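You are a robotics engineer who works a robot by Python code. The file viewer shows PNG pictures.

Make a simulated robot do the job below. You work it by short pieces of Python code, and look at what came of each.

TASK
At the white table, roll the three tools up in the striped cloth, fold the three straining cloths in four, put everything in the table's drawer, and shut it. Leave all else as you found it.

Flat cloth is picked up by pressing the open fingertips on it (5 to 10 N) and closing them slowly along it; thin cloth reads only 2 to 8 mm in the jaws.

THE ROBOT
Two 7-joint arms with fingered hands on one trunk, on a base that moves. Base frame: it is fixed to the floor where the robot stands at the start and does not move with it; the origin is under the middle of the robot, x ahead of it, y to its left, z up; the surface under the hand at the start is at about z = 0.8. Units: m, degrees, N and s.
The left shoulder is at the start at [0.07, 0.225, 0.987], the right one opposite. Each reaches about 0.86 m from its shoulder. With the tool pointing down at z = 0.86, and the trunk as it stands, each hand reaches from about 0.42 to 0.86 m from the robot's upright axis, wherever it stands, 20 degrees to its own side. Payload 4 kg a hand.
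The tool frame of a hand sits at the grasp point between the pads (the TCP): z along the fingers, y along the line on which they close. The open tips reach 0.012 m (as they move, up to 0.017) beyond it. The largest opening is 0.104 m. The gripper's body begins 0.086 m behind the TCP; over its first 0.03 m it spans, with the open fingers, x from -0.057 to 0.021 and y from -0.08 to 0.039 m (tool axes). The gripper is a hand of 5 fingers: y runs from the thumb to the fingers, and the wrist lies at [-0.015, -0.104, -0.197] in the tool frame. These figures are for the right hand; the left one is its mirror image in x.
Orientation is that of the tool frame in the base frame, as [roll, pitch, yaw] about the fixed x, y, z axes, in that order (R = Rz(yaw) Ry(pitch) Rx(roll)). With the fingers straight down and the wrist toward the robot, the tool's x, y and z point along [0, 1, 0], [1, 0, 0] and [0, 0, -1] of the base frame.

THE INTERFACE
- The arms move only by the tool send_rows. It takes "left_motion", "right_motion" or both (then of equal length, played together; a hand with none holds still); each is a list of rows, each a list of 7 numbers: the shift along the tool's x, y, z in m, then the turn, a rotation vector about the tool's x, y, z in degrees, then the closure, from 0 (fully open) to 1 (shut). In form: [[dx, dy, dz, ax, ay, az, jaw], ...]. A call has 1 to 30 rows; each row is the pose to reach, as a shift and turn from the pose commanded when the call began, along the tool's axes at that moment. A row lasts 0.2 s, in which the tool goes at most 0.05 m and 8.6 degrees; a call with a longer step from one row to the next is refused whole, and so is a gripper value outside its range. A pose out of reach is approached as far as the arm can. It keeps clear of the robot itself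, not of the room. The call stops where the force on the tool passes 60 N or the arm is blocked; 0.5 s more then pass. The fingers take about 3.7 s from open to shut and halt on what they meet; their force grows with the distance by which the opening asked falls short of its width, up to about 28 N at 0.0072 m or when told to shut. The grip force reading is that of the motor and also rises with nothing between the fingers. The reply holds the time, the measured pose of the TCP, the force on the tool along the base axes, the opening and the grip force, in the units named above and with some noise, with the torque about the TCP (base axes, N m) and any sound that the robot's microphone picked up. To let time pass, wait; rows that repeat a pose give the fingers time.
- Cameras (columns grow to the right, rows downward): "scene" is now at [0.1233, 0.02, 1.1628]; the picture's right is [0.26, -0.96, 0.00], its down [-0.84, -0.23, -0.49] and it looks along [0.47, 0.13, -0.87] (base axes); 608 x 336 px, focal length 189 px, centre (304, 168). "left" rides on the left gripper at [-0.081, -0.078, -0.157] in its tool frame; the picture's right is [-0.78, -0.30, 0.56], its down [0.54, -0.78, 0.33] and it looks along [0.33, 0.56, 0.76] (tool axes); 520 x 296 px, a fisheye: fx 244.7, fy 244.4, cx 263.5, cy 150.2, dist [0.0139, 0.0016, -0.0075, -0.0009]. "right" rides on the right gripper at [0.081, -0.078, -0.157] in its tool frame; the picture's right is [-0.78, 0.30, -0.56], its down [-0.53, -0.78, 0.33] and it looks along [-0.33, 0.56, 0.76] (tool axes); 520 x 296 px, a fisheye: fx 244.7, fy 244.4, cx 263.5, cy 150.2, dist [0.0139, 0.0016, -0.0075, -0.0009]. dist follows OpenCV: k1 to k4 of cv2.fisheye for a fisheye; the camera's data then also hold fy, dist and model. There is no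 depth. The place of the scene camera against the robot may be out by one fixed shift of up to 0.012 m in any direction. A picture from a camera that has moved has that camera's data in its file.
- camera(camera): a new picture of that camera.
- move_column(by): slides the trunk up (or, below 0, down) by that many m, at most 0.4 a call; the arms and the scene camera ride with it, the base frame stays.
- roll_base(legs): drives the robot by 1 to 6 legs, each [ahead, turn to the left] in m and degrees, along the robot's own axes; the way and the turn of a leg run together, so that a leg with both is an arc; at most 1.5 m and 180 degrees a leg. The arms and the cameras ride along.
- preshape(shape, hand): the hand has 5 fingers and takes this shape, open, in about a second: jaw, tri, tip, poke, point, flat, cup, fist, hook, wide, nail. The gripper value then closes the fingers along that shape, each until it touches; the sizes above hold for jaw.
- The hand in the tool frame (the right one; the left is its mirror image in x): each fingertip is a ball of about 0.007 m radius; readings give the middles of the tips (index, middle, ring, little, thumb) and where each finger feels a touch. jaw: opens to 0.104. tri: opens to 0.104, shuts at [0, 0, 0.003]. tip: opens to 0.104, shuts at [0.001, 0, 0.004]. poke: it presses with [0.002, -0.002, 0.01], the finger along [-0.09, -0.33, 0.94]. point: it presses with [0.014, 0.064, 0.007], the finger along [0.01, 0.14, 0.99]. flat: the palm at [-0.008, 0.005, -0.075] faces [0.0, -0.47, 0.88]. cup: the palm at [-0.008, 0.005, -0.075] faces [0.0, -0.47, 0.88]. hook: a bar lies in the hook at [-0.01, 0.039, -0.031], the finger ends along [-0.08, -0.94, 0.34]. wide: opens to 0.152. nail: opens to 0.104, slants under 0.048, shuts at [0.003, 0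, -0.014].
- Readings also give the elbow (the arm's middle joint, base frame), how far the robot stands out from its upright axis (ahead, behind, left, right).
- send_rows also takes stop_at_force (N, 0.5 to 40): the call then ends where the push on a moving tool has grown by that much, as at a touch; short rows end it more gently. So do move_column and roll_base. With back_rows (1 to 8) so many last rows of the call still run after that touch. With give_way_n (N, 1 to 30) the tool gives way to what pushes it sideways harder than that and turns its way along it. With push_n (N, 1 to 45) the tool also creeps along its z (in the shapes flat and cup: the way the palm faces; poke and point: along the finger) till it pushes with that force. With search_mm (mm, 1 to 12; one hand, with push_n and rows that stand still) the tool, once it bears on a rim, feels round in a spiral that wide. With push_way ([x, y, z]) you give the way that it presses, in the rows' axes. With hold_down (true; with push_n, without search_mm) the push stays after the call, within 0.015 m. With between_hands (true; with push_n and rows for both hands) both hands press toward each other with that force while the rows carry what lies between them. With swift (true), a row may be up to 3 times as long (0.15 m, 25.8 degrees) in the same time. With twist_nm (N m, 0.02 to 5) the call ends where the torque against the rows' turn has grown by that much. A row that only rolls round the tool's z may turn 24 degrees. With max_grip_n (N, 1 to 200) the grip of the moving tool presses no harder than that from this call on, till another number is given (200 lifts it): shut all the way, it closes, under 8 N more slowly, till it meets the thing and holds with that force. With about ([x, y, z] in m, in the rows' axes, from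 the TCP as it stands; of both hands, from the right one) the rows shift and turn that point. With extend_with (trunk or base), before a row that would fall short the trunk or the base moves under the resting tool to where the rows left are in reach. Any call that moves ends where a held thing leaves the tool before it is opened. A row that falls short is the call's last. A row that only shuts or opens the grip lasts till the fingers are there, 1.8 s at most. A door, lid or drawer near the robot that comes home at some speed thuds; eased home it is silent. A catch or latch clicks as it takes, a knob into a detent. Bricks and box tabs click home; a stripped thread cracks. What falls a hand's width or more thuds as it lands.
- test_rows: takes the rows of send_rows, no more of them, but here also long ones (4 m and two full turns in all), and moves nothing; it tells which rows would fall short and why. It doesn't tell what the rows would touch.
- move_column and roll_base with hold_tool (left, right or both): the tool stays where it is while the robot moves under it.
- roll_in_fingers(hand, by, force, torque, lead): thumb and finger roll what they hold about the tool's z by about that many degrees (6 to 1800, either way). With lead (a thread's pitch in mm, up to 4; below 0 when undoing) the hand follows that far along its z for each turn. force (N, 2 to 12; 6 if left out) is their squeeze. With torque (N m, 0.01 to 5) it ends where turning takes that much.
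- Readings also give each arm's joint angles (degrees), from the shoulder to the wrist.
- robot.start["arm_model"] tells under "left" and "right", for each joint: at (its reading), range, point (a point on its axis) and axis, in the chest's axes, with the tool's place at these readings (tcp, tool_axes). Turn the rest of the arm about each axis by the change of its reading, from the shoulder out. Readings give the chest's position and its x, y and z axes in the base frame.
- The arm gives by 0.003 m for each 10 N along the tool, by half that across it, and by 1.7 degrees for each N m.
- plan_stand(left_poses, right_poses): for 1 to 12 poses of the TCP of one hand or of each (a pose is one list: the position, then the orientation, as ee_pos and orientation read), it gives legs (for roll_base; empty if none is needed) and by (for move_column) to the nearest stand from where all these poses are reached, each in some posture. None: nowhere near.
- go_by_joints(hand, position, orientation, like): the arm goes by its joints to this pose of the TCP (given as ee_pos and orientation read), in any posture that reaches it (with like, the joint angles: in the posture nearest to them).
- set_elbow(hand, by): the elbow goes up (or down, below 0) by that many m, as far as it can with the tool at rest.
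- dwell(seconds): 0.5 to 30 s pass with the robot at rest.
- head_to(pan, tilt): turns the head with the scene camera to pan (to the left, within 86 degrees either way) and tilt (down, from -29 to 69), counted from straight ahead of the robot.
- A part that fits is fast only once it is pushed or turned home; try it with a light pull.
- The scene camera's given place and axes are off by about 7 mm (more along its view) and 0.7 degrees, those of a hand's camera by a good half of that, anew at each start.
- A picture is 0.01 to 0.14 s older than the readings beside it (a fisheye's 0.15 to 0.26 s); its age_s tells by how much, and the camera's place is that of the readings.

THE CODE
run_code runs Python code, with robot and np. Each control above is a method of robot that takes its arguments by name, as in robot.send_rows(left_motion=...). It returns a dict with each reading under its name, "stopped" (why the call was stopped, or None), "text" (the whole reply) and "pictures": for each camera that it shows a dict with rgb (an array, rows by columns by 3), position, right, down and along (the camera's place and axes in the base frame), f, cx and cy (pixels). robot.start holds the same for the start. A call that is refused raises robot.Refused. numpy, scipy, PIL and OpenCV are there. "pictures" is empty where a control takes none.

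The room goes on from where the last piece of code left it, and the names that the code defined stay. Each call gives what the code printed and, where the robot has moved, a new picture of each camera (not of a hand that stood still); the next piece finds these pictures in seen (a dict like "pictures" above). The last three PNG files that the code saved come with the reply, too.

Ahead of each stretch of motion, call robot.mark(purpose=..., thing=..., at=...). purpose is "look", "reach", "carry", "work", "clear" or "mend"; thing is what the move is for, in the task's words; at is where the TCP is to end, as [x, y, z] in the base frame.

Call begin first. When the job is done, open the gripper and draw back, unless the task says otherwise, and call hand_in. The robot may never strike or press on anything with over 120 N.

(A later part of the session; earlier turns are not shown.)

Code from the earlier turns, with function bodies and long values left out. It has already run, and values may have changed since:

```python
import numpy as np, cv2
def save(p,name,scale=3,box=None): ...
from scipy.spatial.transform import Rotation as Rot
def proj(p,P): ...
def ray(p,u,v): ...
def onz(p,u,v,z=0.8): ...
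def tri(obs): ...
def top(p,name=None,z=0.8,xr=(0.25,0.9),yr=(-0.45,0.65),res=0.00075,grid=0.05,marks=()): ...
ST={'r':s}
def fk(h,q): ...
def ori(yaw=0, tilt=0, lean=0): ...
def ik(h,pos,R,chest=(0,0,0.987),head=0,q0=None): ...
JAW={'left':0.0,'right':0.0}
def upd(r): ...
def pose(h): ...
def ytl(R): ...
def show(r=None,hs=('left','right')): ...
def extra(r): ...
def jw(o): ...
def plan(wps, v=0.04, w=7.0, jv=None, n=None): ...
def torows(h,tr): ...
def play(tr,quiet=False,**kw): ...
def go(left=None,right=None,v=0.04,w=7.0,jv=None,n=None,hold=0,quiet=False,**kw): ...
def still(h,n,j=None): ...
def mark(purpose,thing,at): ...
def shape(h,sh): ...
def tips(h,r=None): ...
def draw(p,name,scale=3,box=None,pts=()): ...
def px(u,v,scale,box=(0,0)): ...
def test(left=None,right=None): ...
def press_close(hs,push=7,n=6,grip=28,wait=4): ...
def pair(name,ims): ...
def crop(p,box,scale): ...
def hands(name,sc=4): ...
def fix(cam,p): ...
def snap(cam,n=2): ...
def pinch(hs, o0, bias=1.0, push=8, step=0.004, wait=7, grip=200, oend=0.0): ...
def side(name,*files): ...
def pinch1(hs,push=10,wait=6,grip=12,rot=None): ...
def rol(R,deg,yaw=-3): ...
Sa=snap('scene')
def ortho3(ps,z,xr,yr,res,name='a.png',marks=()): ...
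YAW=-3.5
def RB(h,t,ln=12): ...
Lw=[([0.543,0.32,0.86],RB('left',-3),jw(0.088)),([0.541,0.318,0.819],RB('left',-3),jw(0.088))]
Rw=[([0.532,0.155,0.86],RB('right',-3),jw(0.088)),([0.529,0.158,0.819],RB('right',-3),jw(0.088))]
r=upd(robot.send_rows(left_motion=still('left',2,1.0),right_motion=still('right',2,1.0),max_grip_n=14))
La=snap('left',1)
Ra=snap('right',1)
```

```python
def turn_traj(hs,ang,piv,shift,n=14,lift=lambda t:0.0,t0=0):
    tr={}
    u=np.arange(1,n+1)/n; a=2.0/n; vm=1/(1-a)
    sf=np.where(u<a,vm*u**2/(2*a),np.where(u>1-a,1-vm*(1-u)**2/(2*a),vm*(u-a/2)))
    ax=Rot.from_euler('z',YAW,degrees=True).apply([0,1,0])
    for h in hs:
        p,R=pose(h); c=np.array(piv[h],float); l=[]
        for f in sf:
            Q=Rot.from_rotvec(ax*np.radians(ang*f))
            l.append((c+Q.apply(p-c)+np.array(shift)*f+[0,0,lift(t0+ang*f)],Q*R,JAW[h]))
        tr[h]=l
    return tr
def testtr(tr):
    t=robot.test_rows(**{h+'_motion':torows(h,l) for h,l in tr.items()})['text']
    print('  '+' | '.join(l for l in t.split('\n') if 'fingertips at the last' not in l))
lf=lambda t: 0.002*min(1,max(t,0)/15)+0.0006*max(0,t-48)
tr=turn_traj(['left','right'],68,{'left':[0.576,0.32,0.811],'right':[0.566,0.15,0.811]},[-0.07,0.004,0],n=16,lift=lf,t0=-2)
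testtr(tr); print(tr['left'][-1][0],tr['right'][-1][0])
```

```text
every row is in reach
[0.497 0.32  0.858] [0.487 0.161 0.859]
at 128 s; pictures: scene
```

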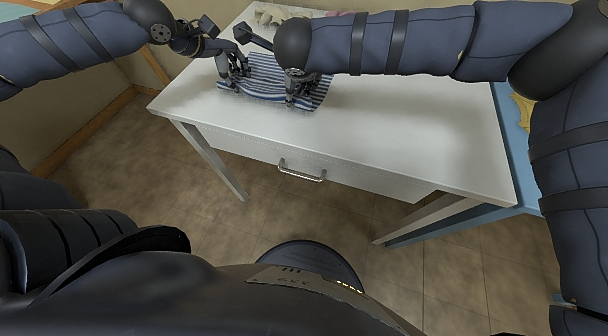

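```python
lf=lambda t: 0.001*min(1,max(t,0)/15)+0.0005*max(0,t-50)
tr=turn_traj(['left','right'],68,{'left':[0.576,0.32,0.811],'right':[0.566,0.15,0.811]},[-0.07,0.004,0],n=16,lift=lf,t0=-2)
mark('work','striped cloth with the tools',tr['left'][-1][0])
r=play(tr)
print(tips('left'),tips('right'))
La=snap('left',1);Ra=snap('right',1);Sa=snap('scene')
save(Sa,'a.png',8,(180,40,370,150))
pair('b.png',[crop(La,(200,0,520,296),2.5),crop(Ra,(0,0,320,296),2.5)])
```

```text
t 131.7 stopped None
  left [0.4978, 0.3194, 0.8535] ytl [ -4.3  66.1 -12.9] F [2.7, 2.6, 3.2] open 0.0165 grip 6.2 q [104, 41, -110, 57, 121, -112, 23]
  right [0.4869, 0.1604, 0.8543] ytl [-4.7 66.1 11.2] F [1.2, 2.1, 0.9] open 0.0149 grip 12.7 q [92, -18, -83, 25, 114, -106, 62]
   > left_touch: [-, [0.0101, 0.0157, 0.0101], -, -, -]
   > left joints allow a turn about the tool's z of: [50.0, -50.0]
   > right joints allow a turn about the tool's z of: [0.0, -100.0]
[[0.5   0.313 0.843]
 [0.5   0.329 0.836]
 [0.501 0.347 0.835]
 [0.508 0.364 0.844]
 [0.49  0.32  0.865]] [[0.49  0.166 0.845]
 [0.486 0.149 0.843]
 [0.488 0.133 0.834]
 [0.497 0.116 0.83 ]
 [0.487 0.162 0.858]]
at 133 s; pictures: scene, right, left, a.png, b.png
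```

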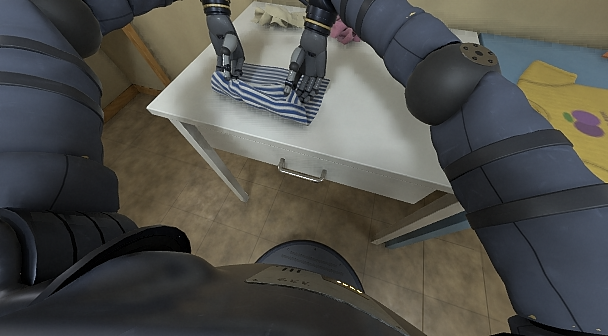

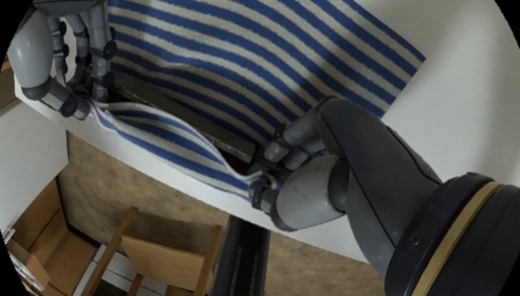

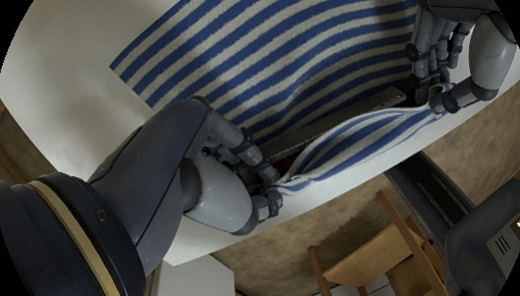

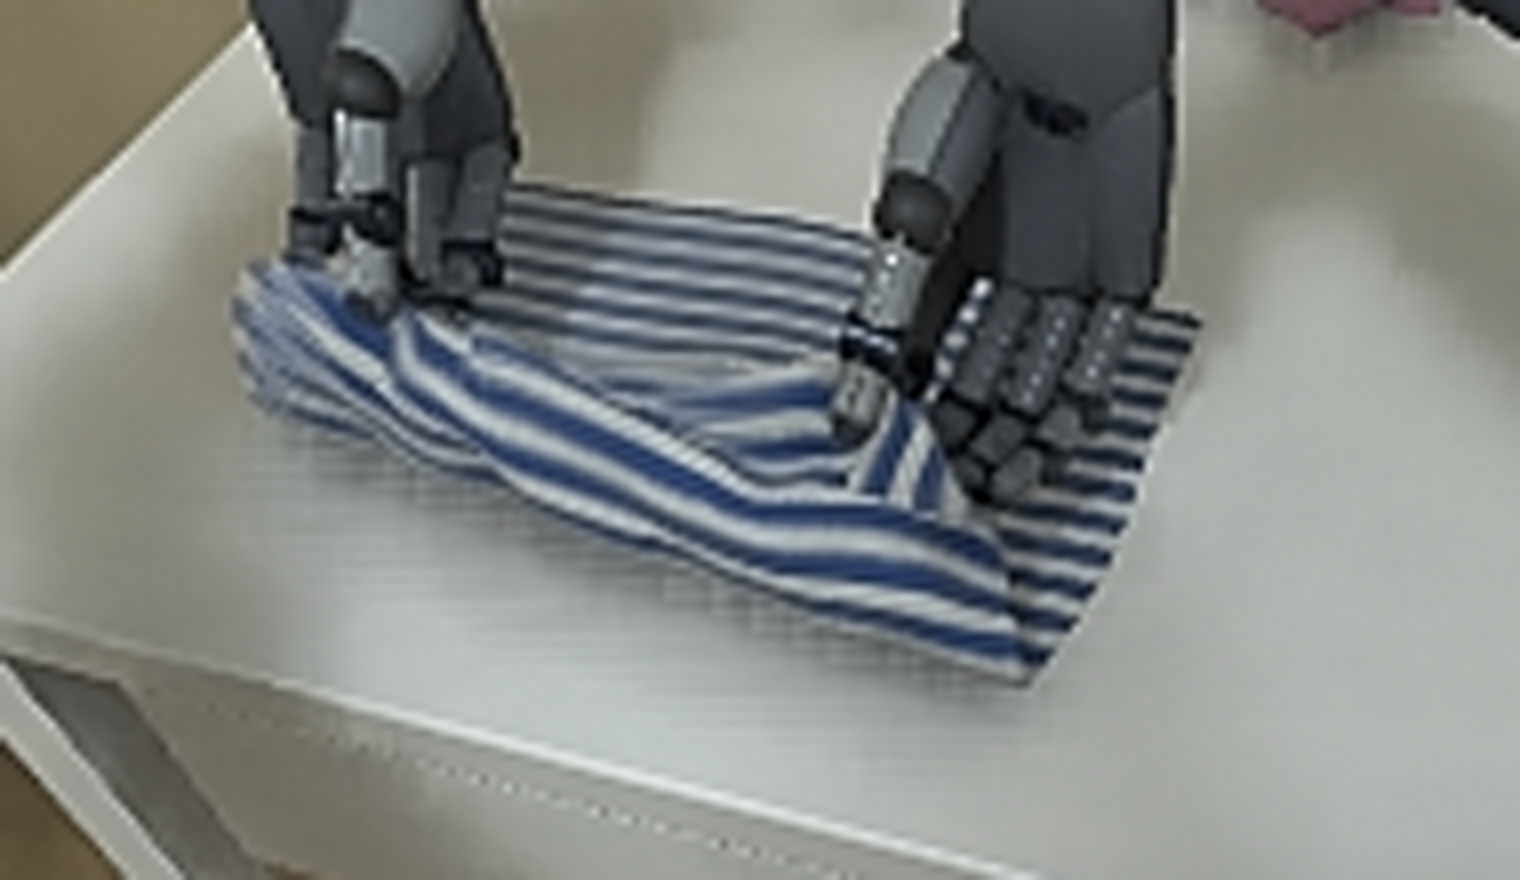

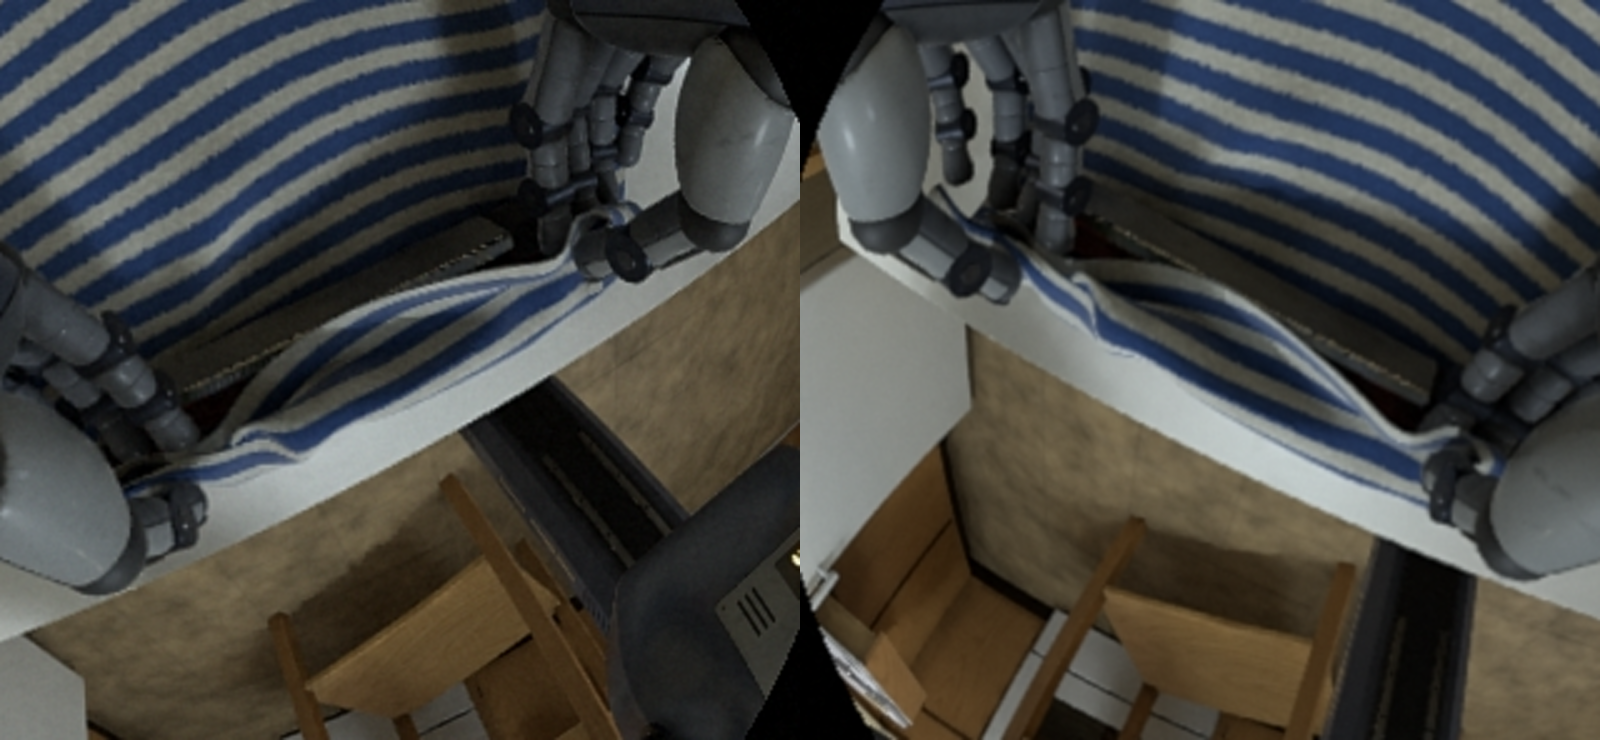

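```python
print(ST['r']['left_fingertips'],ST['r']['right_fingertips'])
La=snap('left',3);Ra=snap('right',3)
def bright(p,g=0.6):
    q=dict(p); q['rgb']=(255*(p['rgb']/255.)**g).astype(np.uint8); return q
ortho3([bright(La),bright(Ra)],0.806,(0.40,0.70),(0.03,0.43),0.0005)
pair('b.png',[crop(bright(La),(200,60,480,230),3),crop(bright(Ra),(40,60,320,230),3)])
```

```text
[[-0.0061, 0.0103, 0.0035], [0.0113, 0.0169, 0.0038], [0.0281, 0.0171, 0.0], [0.0431, 0.0114, -0.0124], [0.0004, -0.0134, 0.0025]] [[0.0056, 0.0099, 0.0024], [-0.0117, 0.0101, 0.0022], [-0.0275, 0.02, 0.0], [-0.0418, 0.0276, -0.0113], [0.0017, -0.0032, -0.0013]]
at 134 s; pictures: a.png, b.png
```

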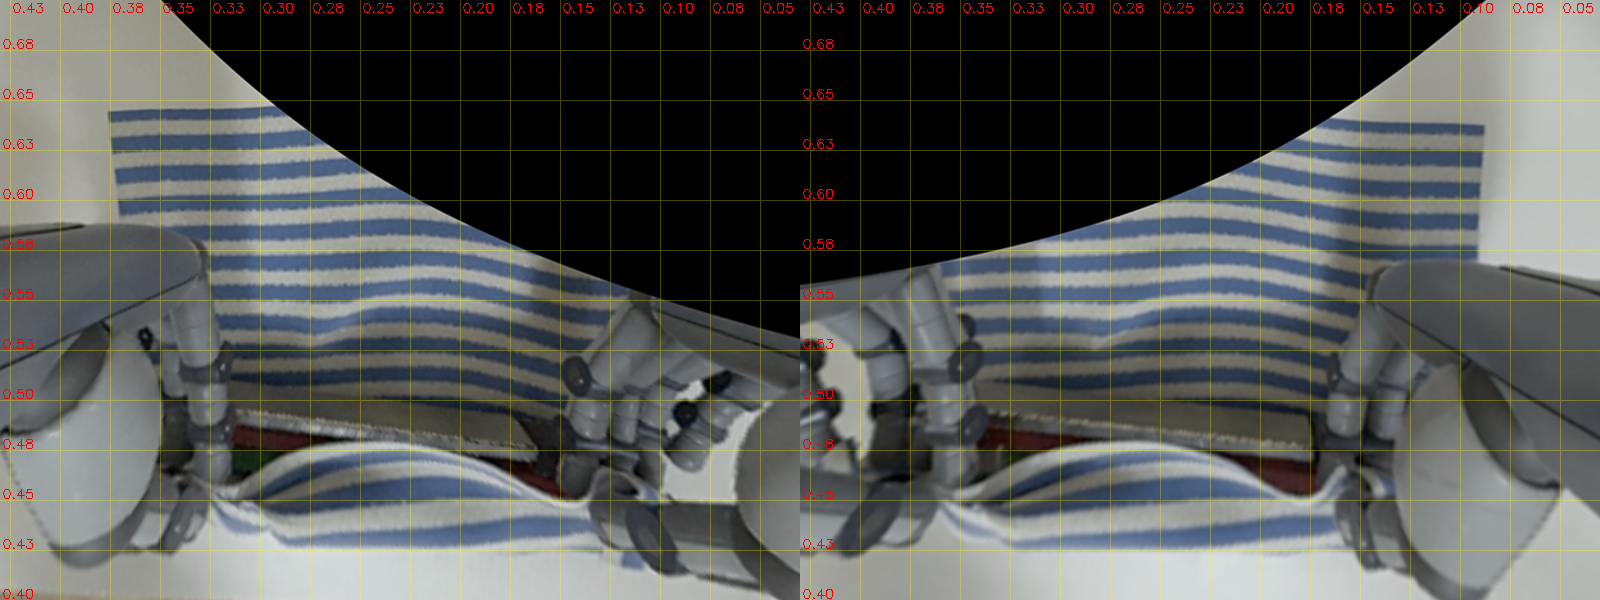

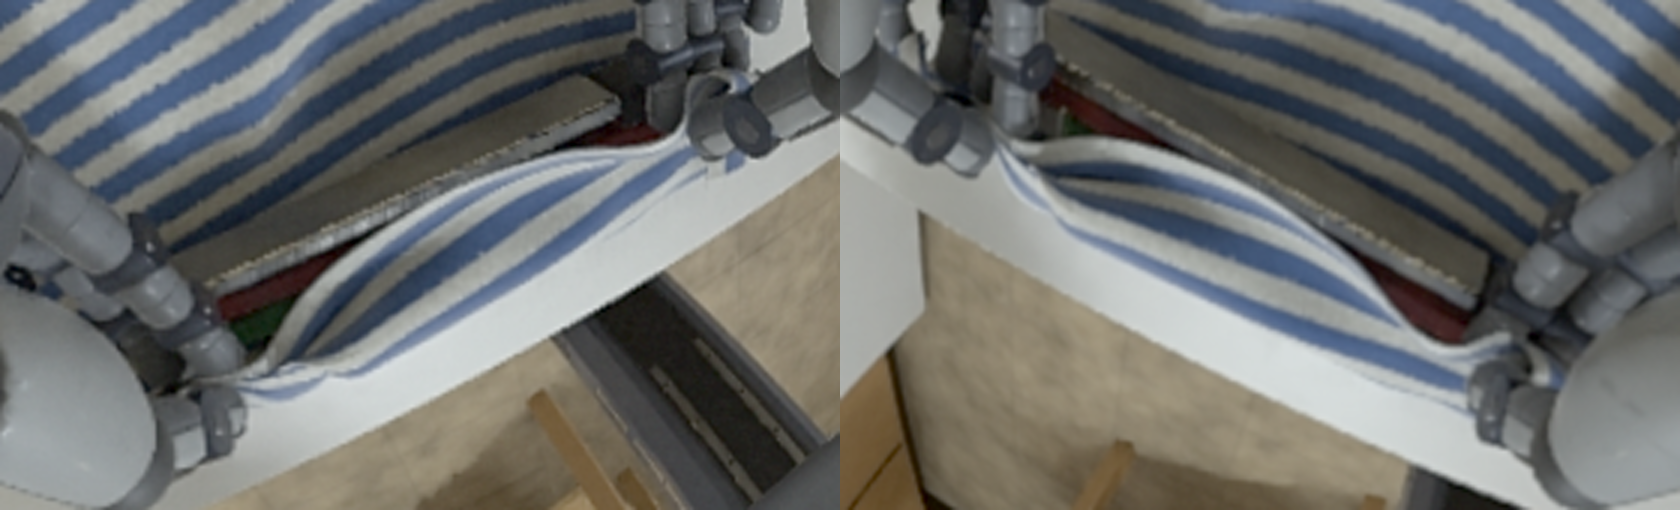

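```python
mark('mend','striped cloth with the tools',[0.535,0.32,0.83])
r=go(left=[([0.503,0.321,0.857],RB('left',52))],right=[([0.492,0.160,0.859],RB('right',52))],v=0.008,w=4,hold=2)
print(r['left_fingertips'],r['right_fingertips'])
La=snap('left',2);Ra=snap('right',2)
pair('b.png',[crop(bright(La),(200,60,480,230),3),crop(bright(Ra),(40,60,320,230),3)])
```

```text
t 136.0 stopped None
  left [0.503, 0.3217, 0.8572] ytl [ -3.3  52.  -11.7] F [0.3, 2.3, 1.8] open 0.0053 grip 6.1 q [109, 48, -110, 70, 117, -100, 26]
  right [0.4926, 0.1604, 0.8591] ytl [-3.7 51.9 11.7] F [-0.5, 1.3, -0.3] open 0.0083 grip 14.2 q [95, -10, -84, 47, 108, -96, 71]
   > left joints allow a turn about the tool's z of: [70.0, -70.0]
   > right joints allow a turn about the tool's z of: [20.0, -110.0]
[[-0.0057, 0.0049, 0.0042], [0.0112, 0.0124, 0.0034], [0.0273, 0.0064, 0.0007], [0.0432, 0.0052, -0.0124], [0.0004, -0.0082, 0.0015]] [[0.0065, 0.0098, 0.0041], [-0.0116, 0.0082, 0.0034], [-0.0279, 0.0171, 0.0002], [-0.0418, 0.0159, -0.012], [0.0009, -0.003, -0.0002]]
at 136 s; pictures: scene, right, left, b.png
```

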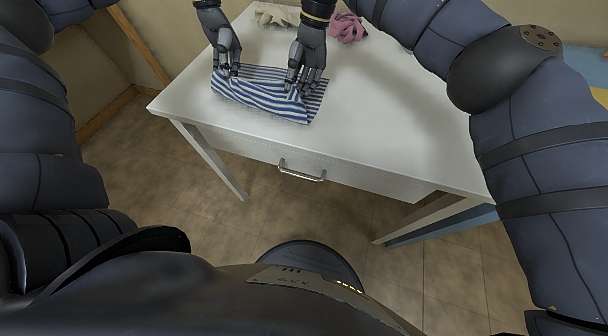

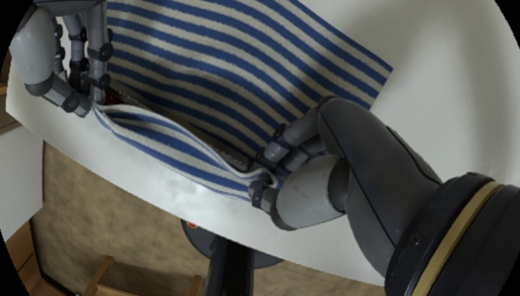

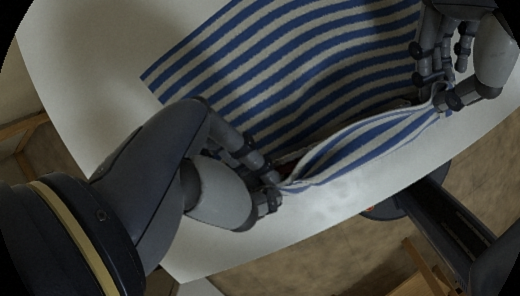

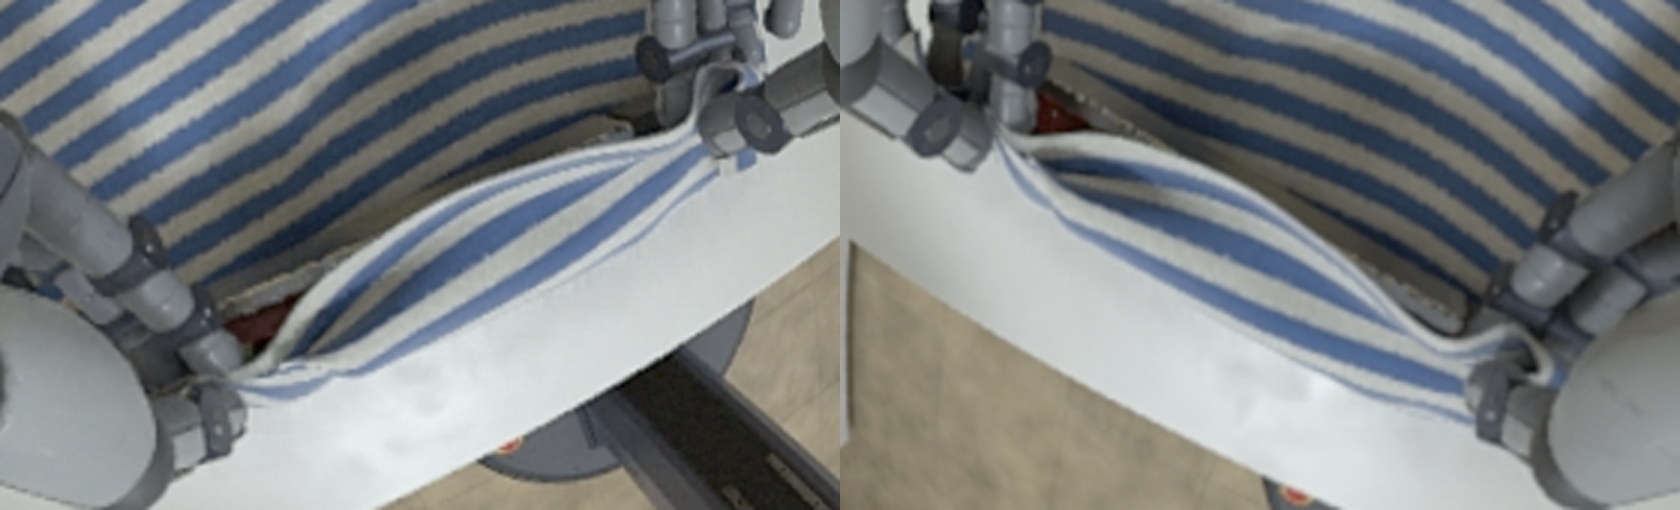

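```python
mark('work','striped cloth with the tools',[0.54,0.321,0.829])
r=go(left=[([0.524,0.322,0.852],RB('left',46)),([0.541,0.322,0.829],RB('left',36))],right=[([0.513,0.159,0.854],RB('right',46)),([0.530,0.159,0.830],RB('right',36))],v=0.008,w=4)
La=snap('left',2);Ra=snap('right',2);Sa=snap('scene')
pair('b.png',[crop(bright(La),(200,60,480,230),3),crop(bright(Ra),(40,60,320,230),3)])
save(Sa,'a.png',7,(190,50,350,140))
```

```text
t 138.1 stopped None
  left [0.5409, 0.3217, 0.8292] ytl [ -3.3  36.  -11.9] F [0.0, 1.3, 3.5] open 0.0053 grip 6.8 q [108, 53, -108, 77, 110, -84, 26]
  right [0.5296, 0.1592, 0.8302] ytl [-3.2 36.1 12.2] F [0.8, 0.4, 2.1] open 0.0079 grip 13.7 q [97, -7, -90, 55, 99, -84, 73]
   > left joints allow a turn about the tool's z of: [80.0, -100.0]
   > right joints allow a turn about the tool's z of: [20.0, -100.0]
at 138 s; pictures: scene, right, left, b.png, a.png
```

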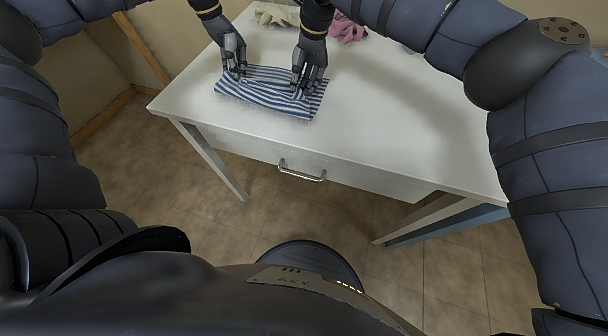

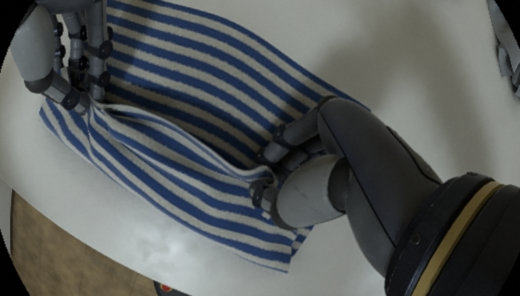

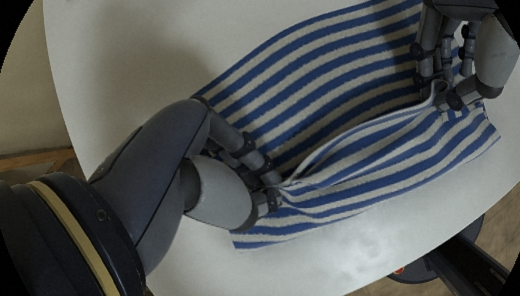

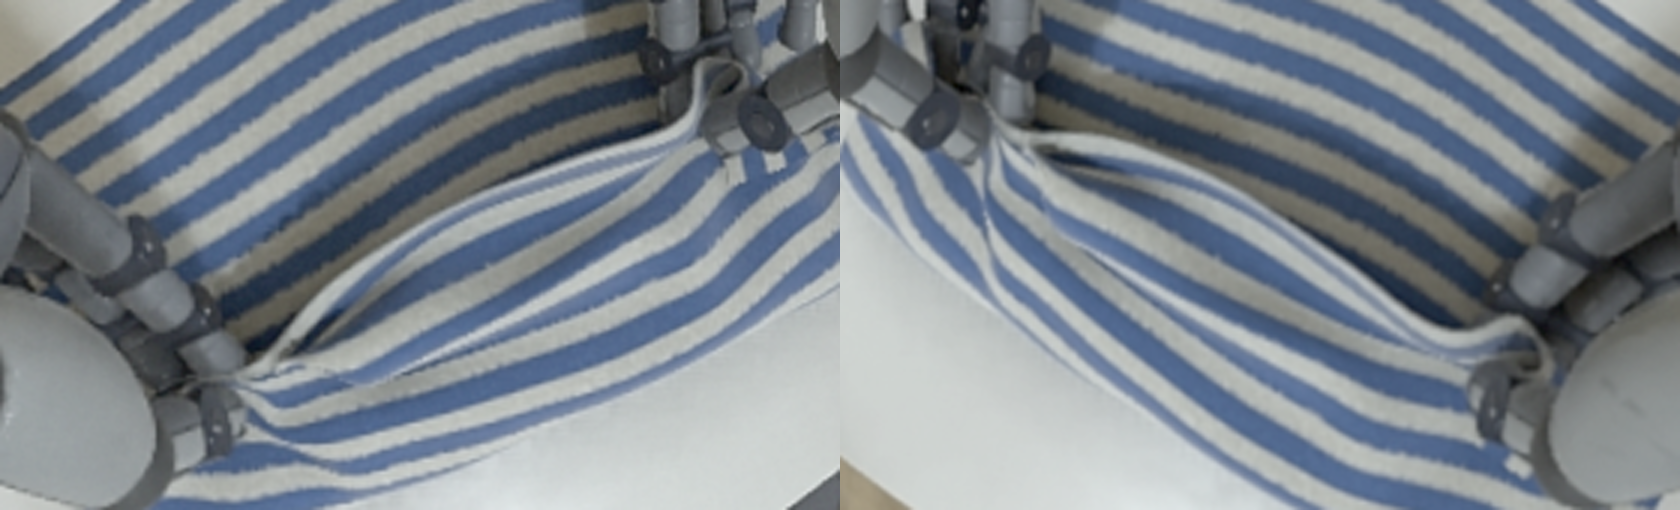

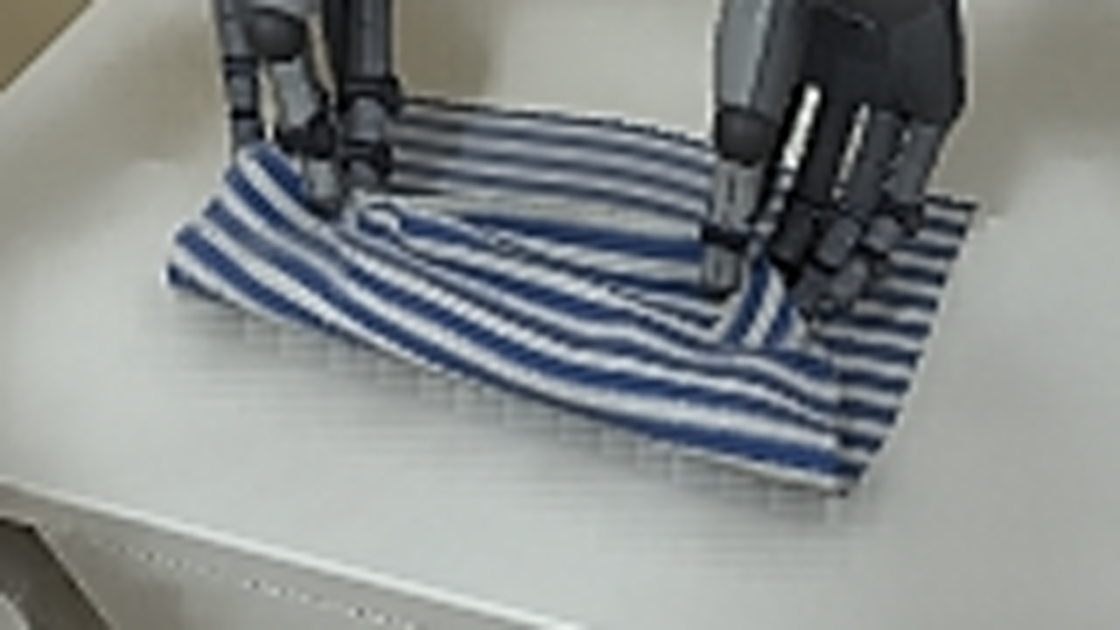

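```python
mark('clear','striped cloth with the tools',[0.51,0.32,0.87])
r=go(left=[([0.553,0.322,0.830],RB('left',22),jw(0.028)),([0.562,0.322,0.85],RB('left',10),jw(0.05)),([0.515,0.320,0.872],RB('left',-5),jw(0.085))],
     right=[([0.543,0.159,0.831],RB('right',22),jw(0.028)),([0.552,0.159,0.852],RB('right',10),jw(0.05)),([0.503,0.159,0.872],RB('right',-5),jw(0.085))],jv=0.055)
La=snap('left',2);Ra=snap('right',2);Sa=snap('scene')
pair('b.png',[crop(La,(200,0,520,296),2.5),crop(Ra,(0,0,320,296),2.5)])
ortho3([La,Ra],0.815,(0.40,0.70),(0.03,0.43),0.0005)
```

```text
t 142.4 stopped None
  left [0.515, 0.3204, 0.872] ytl [ -3.5  -5.  -12.2] F [2.4, -0.6, 0.7] open 0.0838 grip 0.0 q [114, 81, -104, 117, 83, -56, 40]
  right [0.5034, 0.1589, 0.8717] ytl [-3.6 -5.1 12. ] F [0.9, 0.0, 0.0] open 0.0865 grip 0.0 q [107, -1, -95, 95, 63, -81, 108]
   > left joints allow a turn about the tool's z of: [190.0, -160.0]
   > right joints allow a turn about the tool's z of: [60.0, -180.0]
at 142 s; pictures: scene, right, left, b.png, a.png
```

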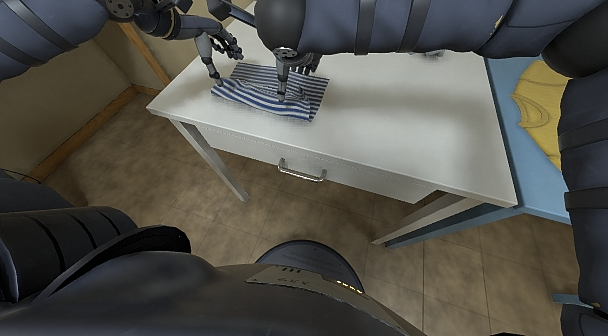

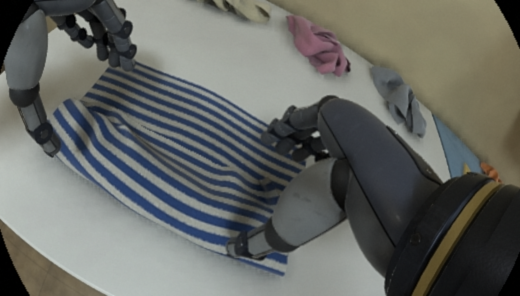

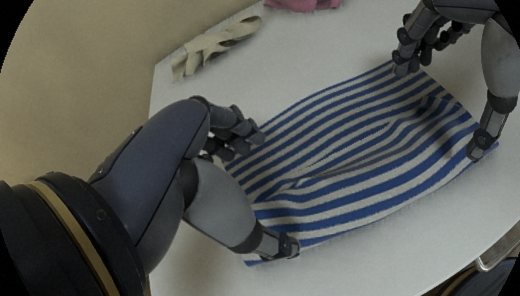

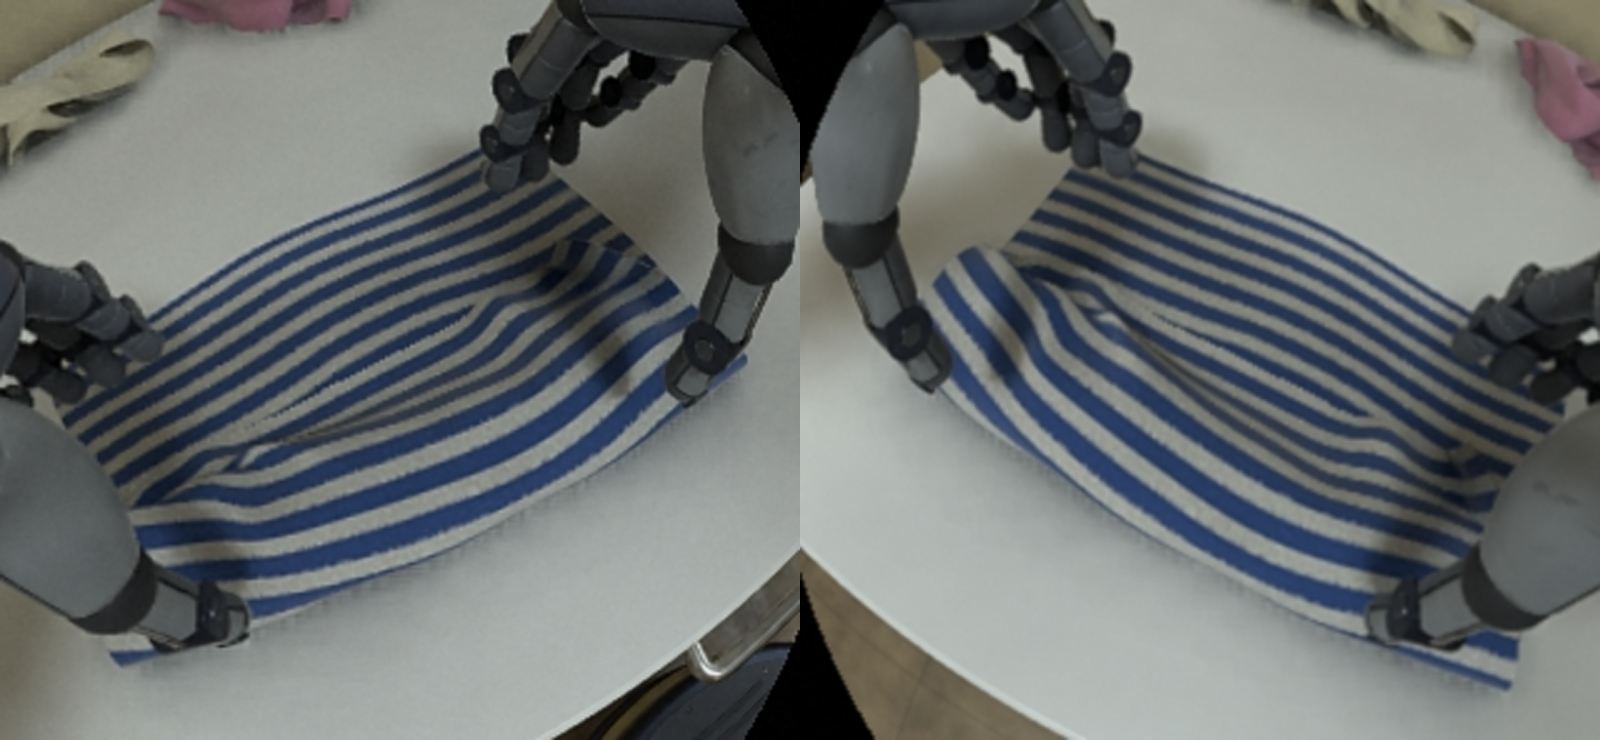

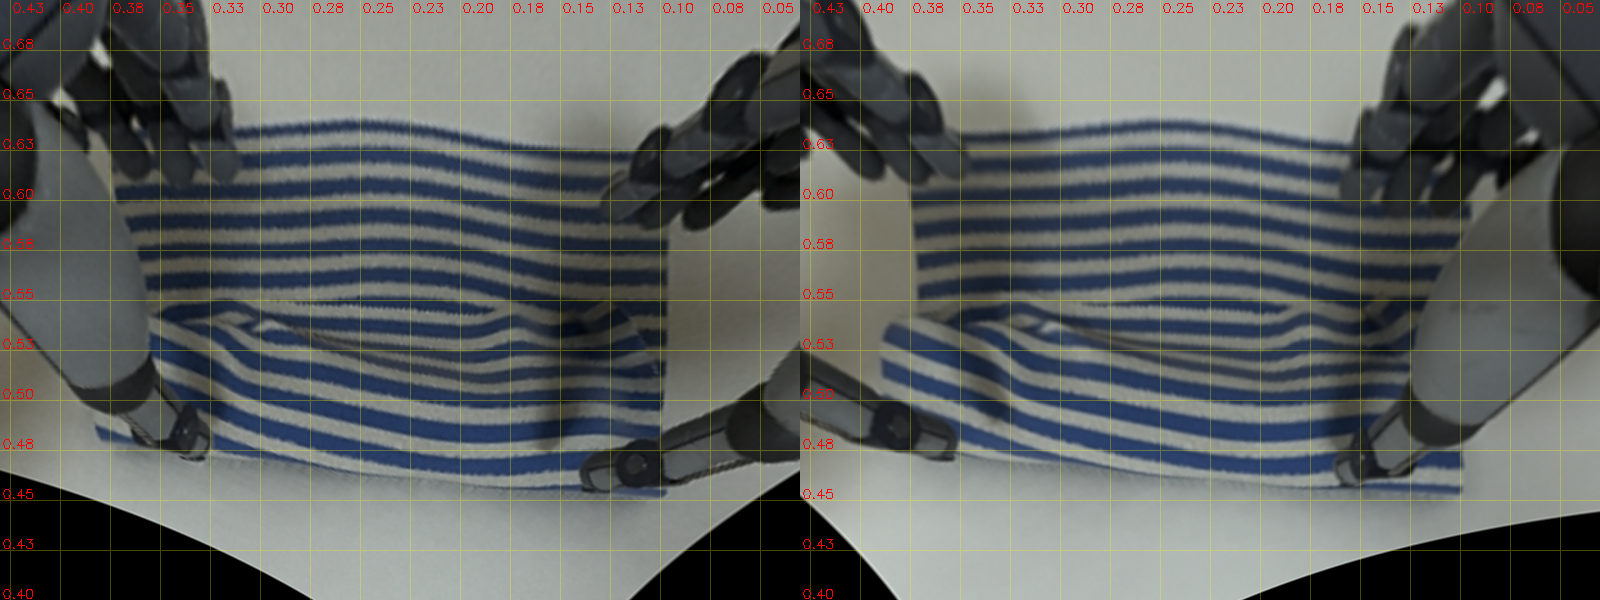

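```python
YAW=-5.5
mark('reach','striped cloth with the tools',[0.505,0.318,0.8145])
r=go(left=[([0.506,0.318,0.835],RB('left',-2),jw(0.08)),([0.506,0.318,0.8148],RB('left',-1),jw(0.076))],right=[([0.489,0.16,0.835],RB('right',-2),jw(0.08)),([0.489,0.16,0.8148],RB('right',-1),jw(0.076))],v=0.018)
r=upd(robot.send_rows(left_motion=still('left',3,1.0),right_motion=still('right',3,1.0),max_grip_n=16)); show(r); extra(r)
print(tips('left'),tips('right'))
La=snap('left',1);Ra=snap('right',1)
pair('b.png',[crop(La,(200,0,520,296),2.5),crop(Ra,(0,0,320,296),2.5)])
```

```text
t 143.8 stopped None
  left [0.506, 0.3184, 0.8147] ytl [ -5.4  -1.3 -12. ] F [0.6, 1.6, 2.2] open 0.0775 grip 0.0 q [109, 81, -108, 117, 80, -51, 39]
  right [0.4889, 0.1602, 0.8153] ytl [-5.7 -1.5 12.1] F [1.9, 0.3, 0.7] open 0.0736 grip 0.1 q [95, -2, -92, 96, 55, -87, 110]
   > left joints allow a turn about the tool's z of: [190.0, -160.0]
   > right joints allow a turn about the tool's z of: [70.0, -180.0]
t 147.9 stopped None
  left [0.5054, 0.3175, 0.8168] ytl [ -5.3  -1.4 -12. ] F [2.6, 1.3, 5.7] open 0.0165 grip 15.8 q [109, 81, -108, 117, 81, -51, 39]
  right [0.4883, 0.1592, 0.8173] ytl [-5.6 -1.3 11.8] F [1.3, -0.8, 5.1] open 0.0244 grip 16.0 q [95, -2, -92, 96, 55, -87, 109]
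   > left_touch: [-, -, -, -, [-0.0014, -0.0236, 0.0032]]
   > right_touch: [-, -, -, -, [0.0005, -0.0334, 0.0026]]
   > left joints allow a turn about the tool's z of: [190.0, -160.0]
   > right joints allow a turn about the tool's z of: [70.0, -180.0]
[[0.518 0.309 0.813]
 [0.52  0.325 0.81 ]
 [0.521 0.344 0.811]
 [0.517 0.362 0.82 ]
 [0.477 0.319 0.813]] [[0.498 0.164 0.816]
 [0.495 0.15  0.81 ]
 [0.495 0.132 0.812]
 [0.524 0.111 0.821]
 [0.45  0.164 0.814]]
at 148 s; pictures: scene, right, left, b.png
```

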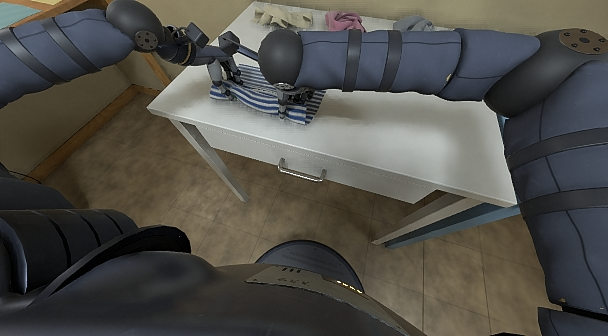

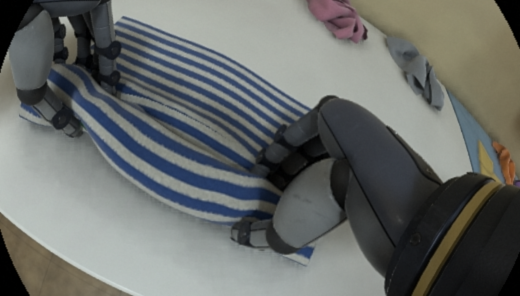

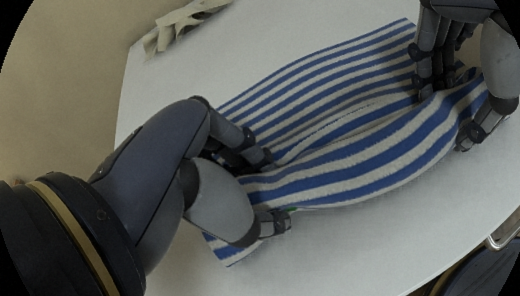

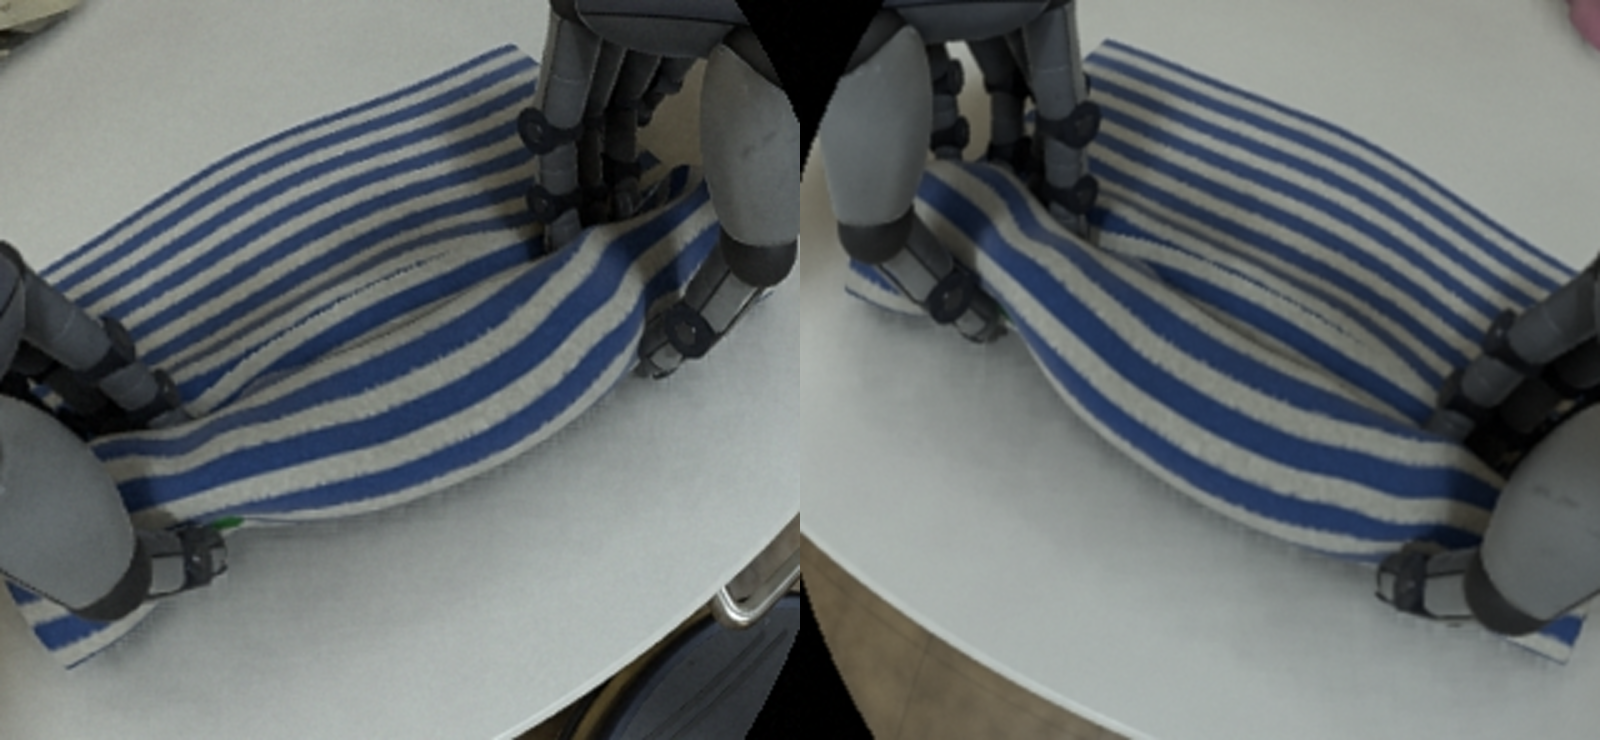

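```python
YAW=-6.5
lf=lambda t: 0.001*min(1,max(t,0)/15)+0.00045*max(0,t-38)
tr=turn_traj(['left','right'],76,{'left':[0.52,0.32,0.811],'right':[0.497,0.15,0.811]},[-0.022,0.0,0],n=16,lift=lf,t0=-1)
testtr(tr); print(tr['left'][-1][0],tr['right'][-1][0])
mark('work','striped cloth with the tools',tr['left'][-1][0])
r=play(tr)
print(tips('left'),tips('right'))
La=snap('left',1);Ra=snap('right',1);Sa=snap('scene')
pair('b.png',[crop(bright(La),(200,60,480,230),3),crop(bright(Ra),(40,60,320,230),3)])
save(Sa,'a.png',7,(190,50,350,140))
```

```text
every row is in reach
[0.5   0.316 0.844] [0.48  0.158 0.84 ]
t 154.3 stopped None
  left [0.4995, 0.316, 0.8415] ytl [-1.1 74.7 -6.8] F [0.1, -0.4, 1.8] open 0.0073 grip 16.4 q [104, 31, -125, 47, 130, -115, 15]
  right [0.4795, 0.1583, 0.8397] ytl [-2.1 74.3 15.7] F [2.8, 3.6, 9.1] open 0.0175 grip 16.1 q [89, -20, -85, 19, 120, -108, 61]
   > left_touch: [[-0.0045, 0.0057, 0.0021], [0.0119, 0.0072, 0.0053], [0.0226, 0.0083, 0.0], -, [-0.0008, -0.0242, 0.0047]]
   > right_touch: [[0.0069, 0.0036, 0.0035], -, -, -, [0.0018, -0.032, 0.0031]]
   > left joints allow a turn about the tool's z of: [30.0, -30.0]
   > right joints allow a turn about the tool's z of: [0.0, -110.0]
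[[0.497 0.311 0.828]
 [0.496 0.327 0.828]
 [0.501 0.343 0.83 ]
 [0.508 0.36  0.841]
 [0.488 0.316 0.868]] [[0.48  0.165 0.831]
 [0.472 0.15  0.827]
 [0.474 0.132 0.83 ]
 [0.485 0.115 0.807]
 [0.467 0.162 0.875]]
at 154 s; pictures: scene, right, left, b.png, a.png
```

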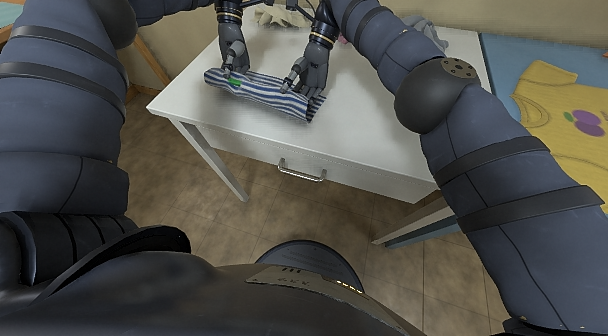

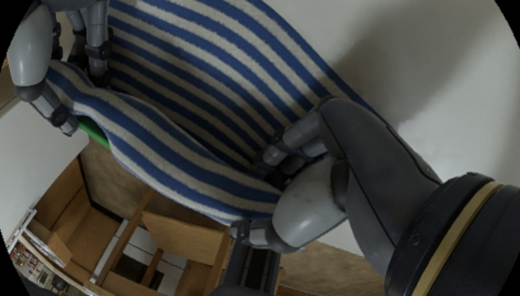

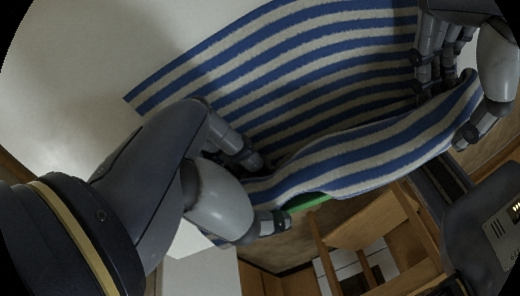

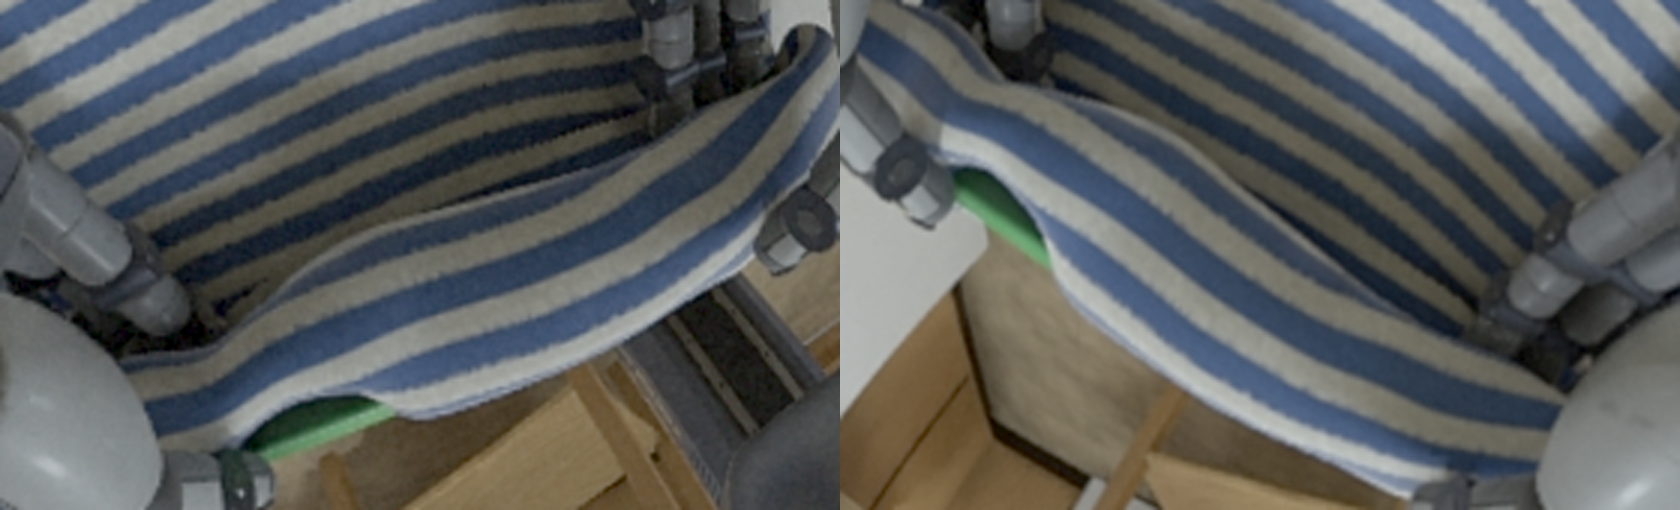

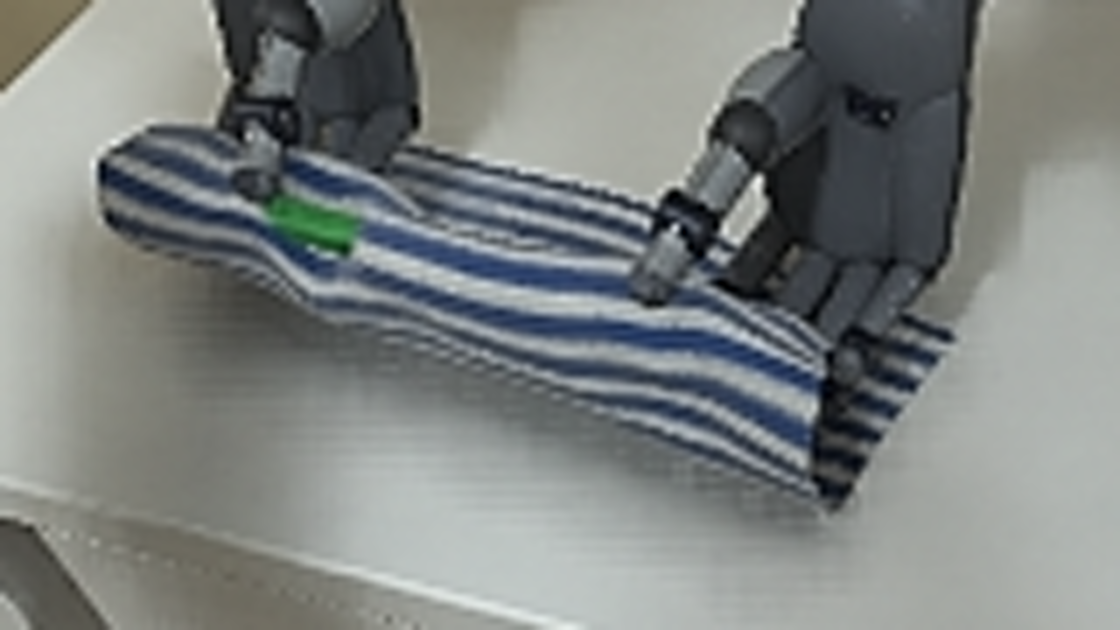

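```python
def FT(h,fx,fz,t,D,y,ln=12):
    # waypoint from the fingertip's place, the tilt and the distance between the tip middles
    tt=np.radians(t); c=np.array([fx-D/2*np.cos(tt)+0.004*np.sin(tt),y,fz+D/2*np.sin(tt)+0.004*np.cos(tt)])
    return (c,RB(h,t,ln),jw(D-0.015))
JAW['right']=jw(0.036)
Rw=[FT('right',0.484,0.824,67,0.064,0.158),FT('right',0.515,0.817,48,0.09,0.158),FT('right',0.535,0.835,28,0.1,0.158),FT('right',0.527,0.875,-12,0.1,0.158)]
mark('clear','striped cloth with the tools',Rw[-1][0])
r=go(right=Rw,jv=0.055,v=0.02,w=6); show(r,['left'])
La=snap('left',1);Ra=snap('right',1);Sa=snap('scene')
pair('b.png',[crop(bright(La),(200,0,520,296),2.5),crop(Ra,(0,0,320,296),2.5)])
```

```text
t 158.7 stopped None
  right [0.4777, 0.1582, 0.8657] ytl [ -6.6 -11.3  11.9] F [1.5, 1.1, 0.4] open 0.0851 grip 0.2 q [105, -4, -95, 102, 55, -90, 117]
   > left_touch: [[-0.0039, 0.0065, 0.0023], [0.011, 0.0062, 0.0048], [0.0224, 0.0056, -0.0009], -, [-0.002, -0.024, 0.0039]]
   > right joints allow a turn about the tool's z of: [70.0, -80.0]
t 158.7 stopped None
  left [0.5, 0.3166, 0.8412] ytl [-0.8 74.5 -6.4] F [-0.2, 3.5, 1.5] open 0.0069 grip 15.9 q [104, 31, -125, 47, 129, -115, 15]
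at 159 s; pictures: scene, right, b.png
```

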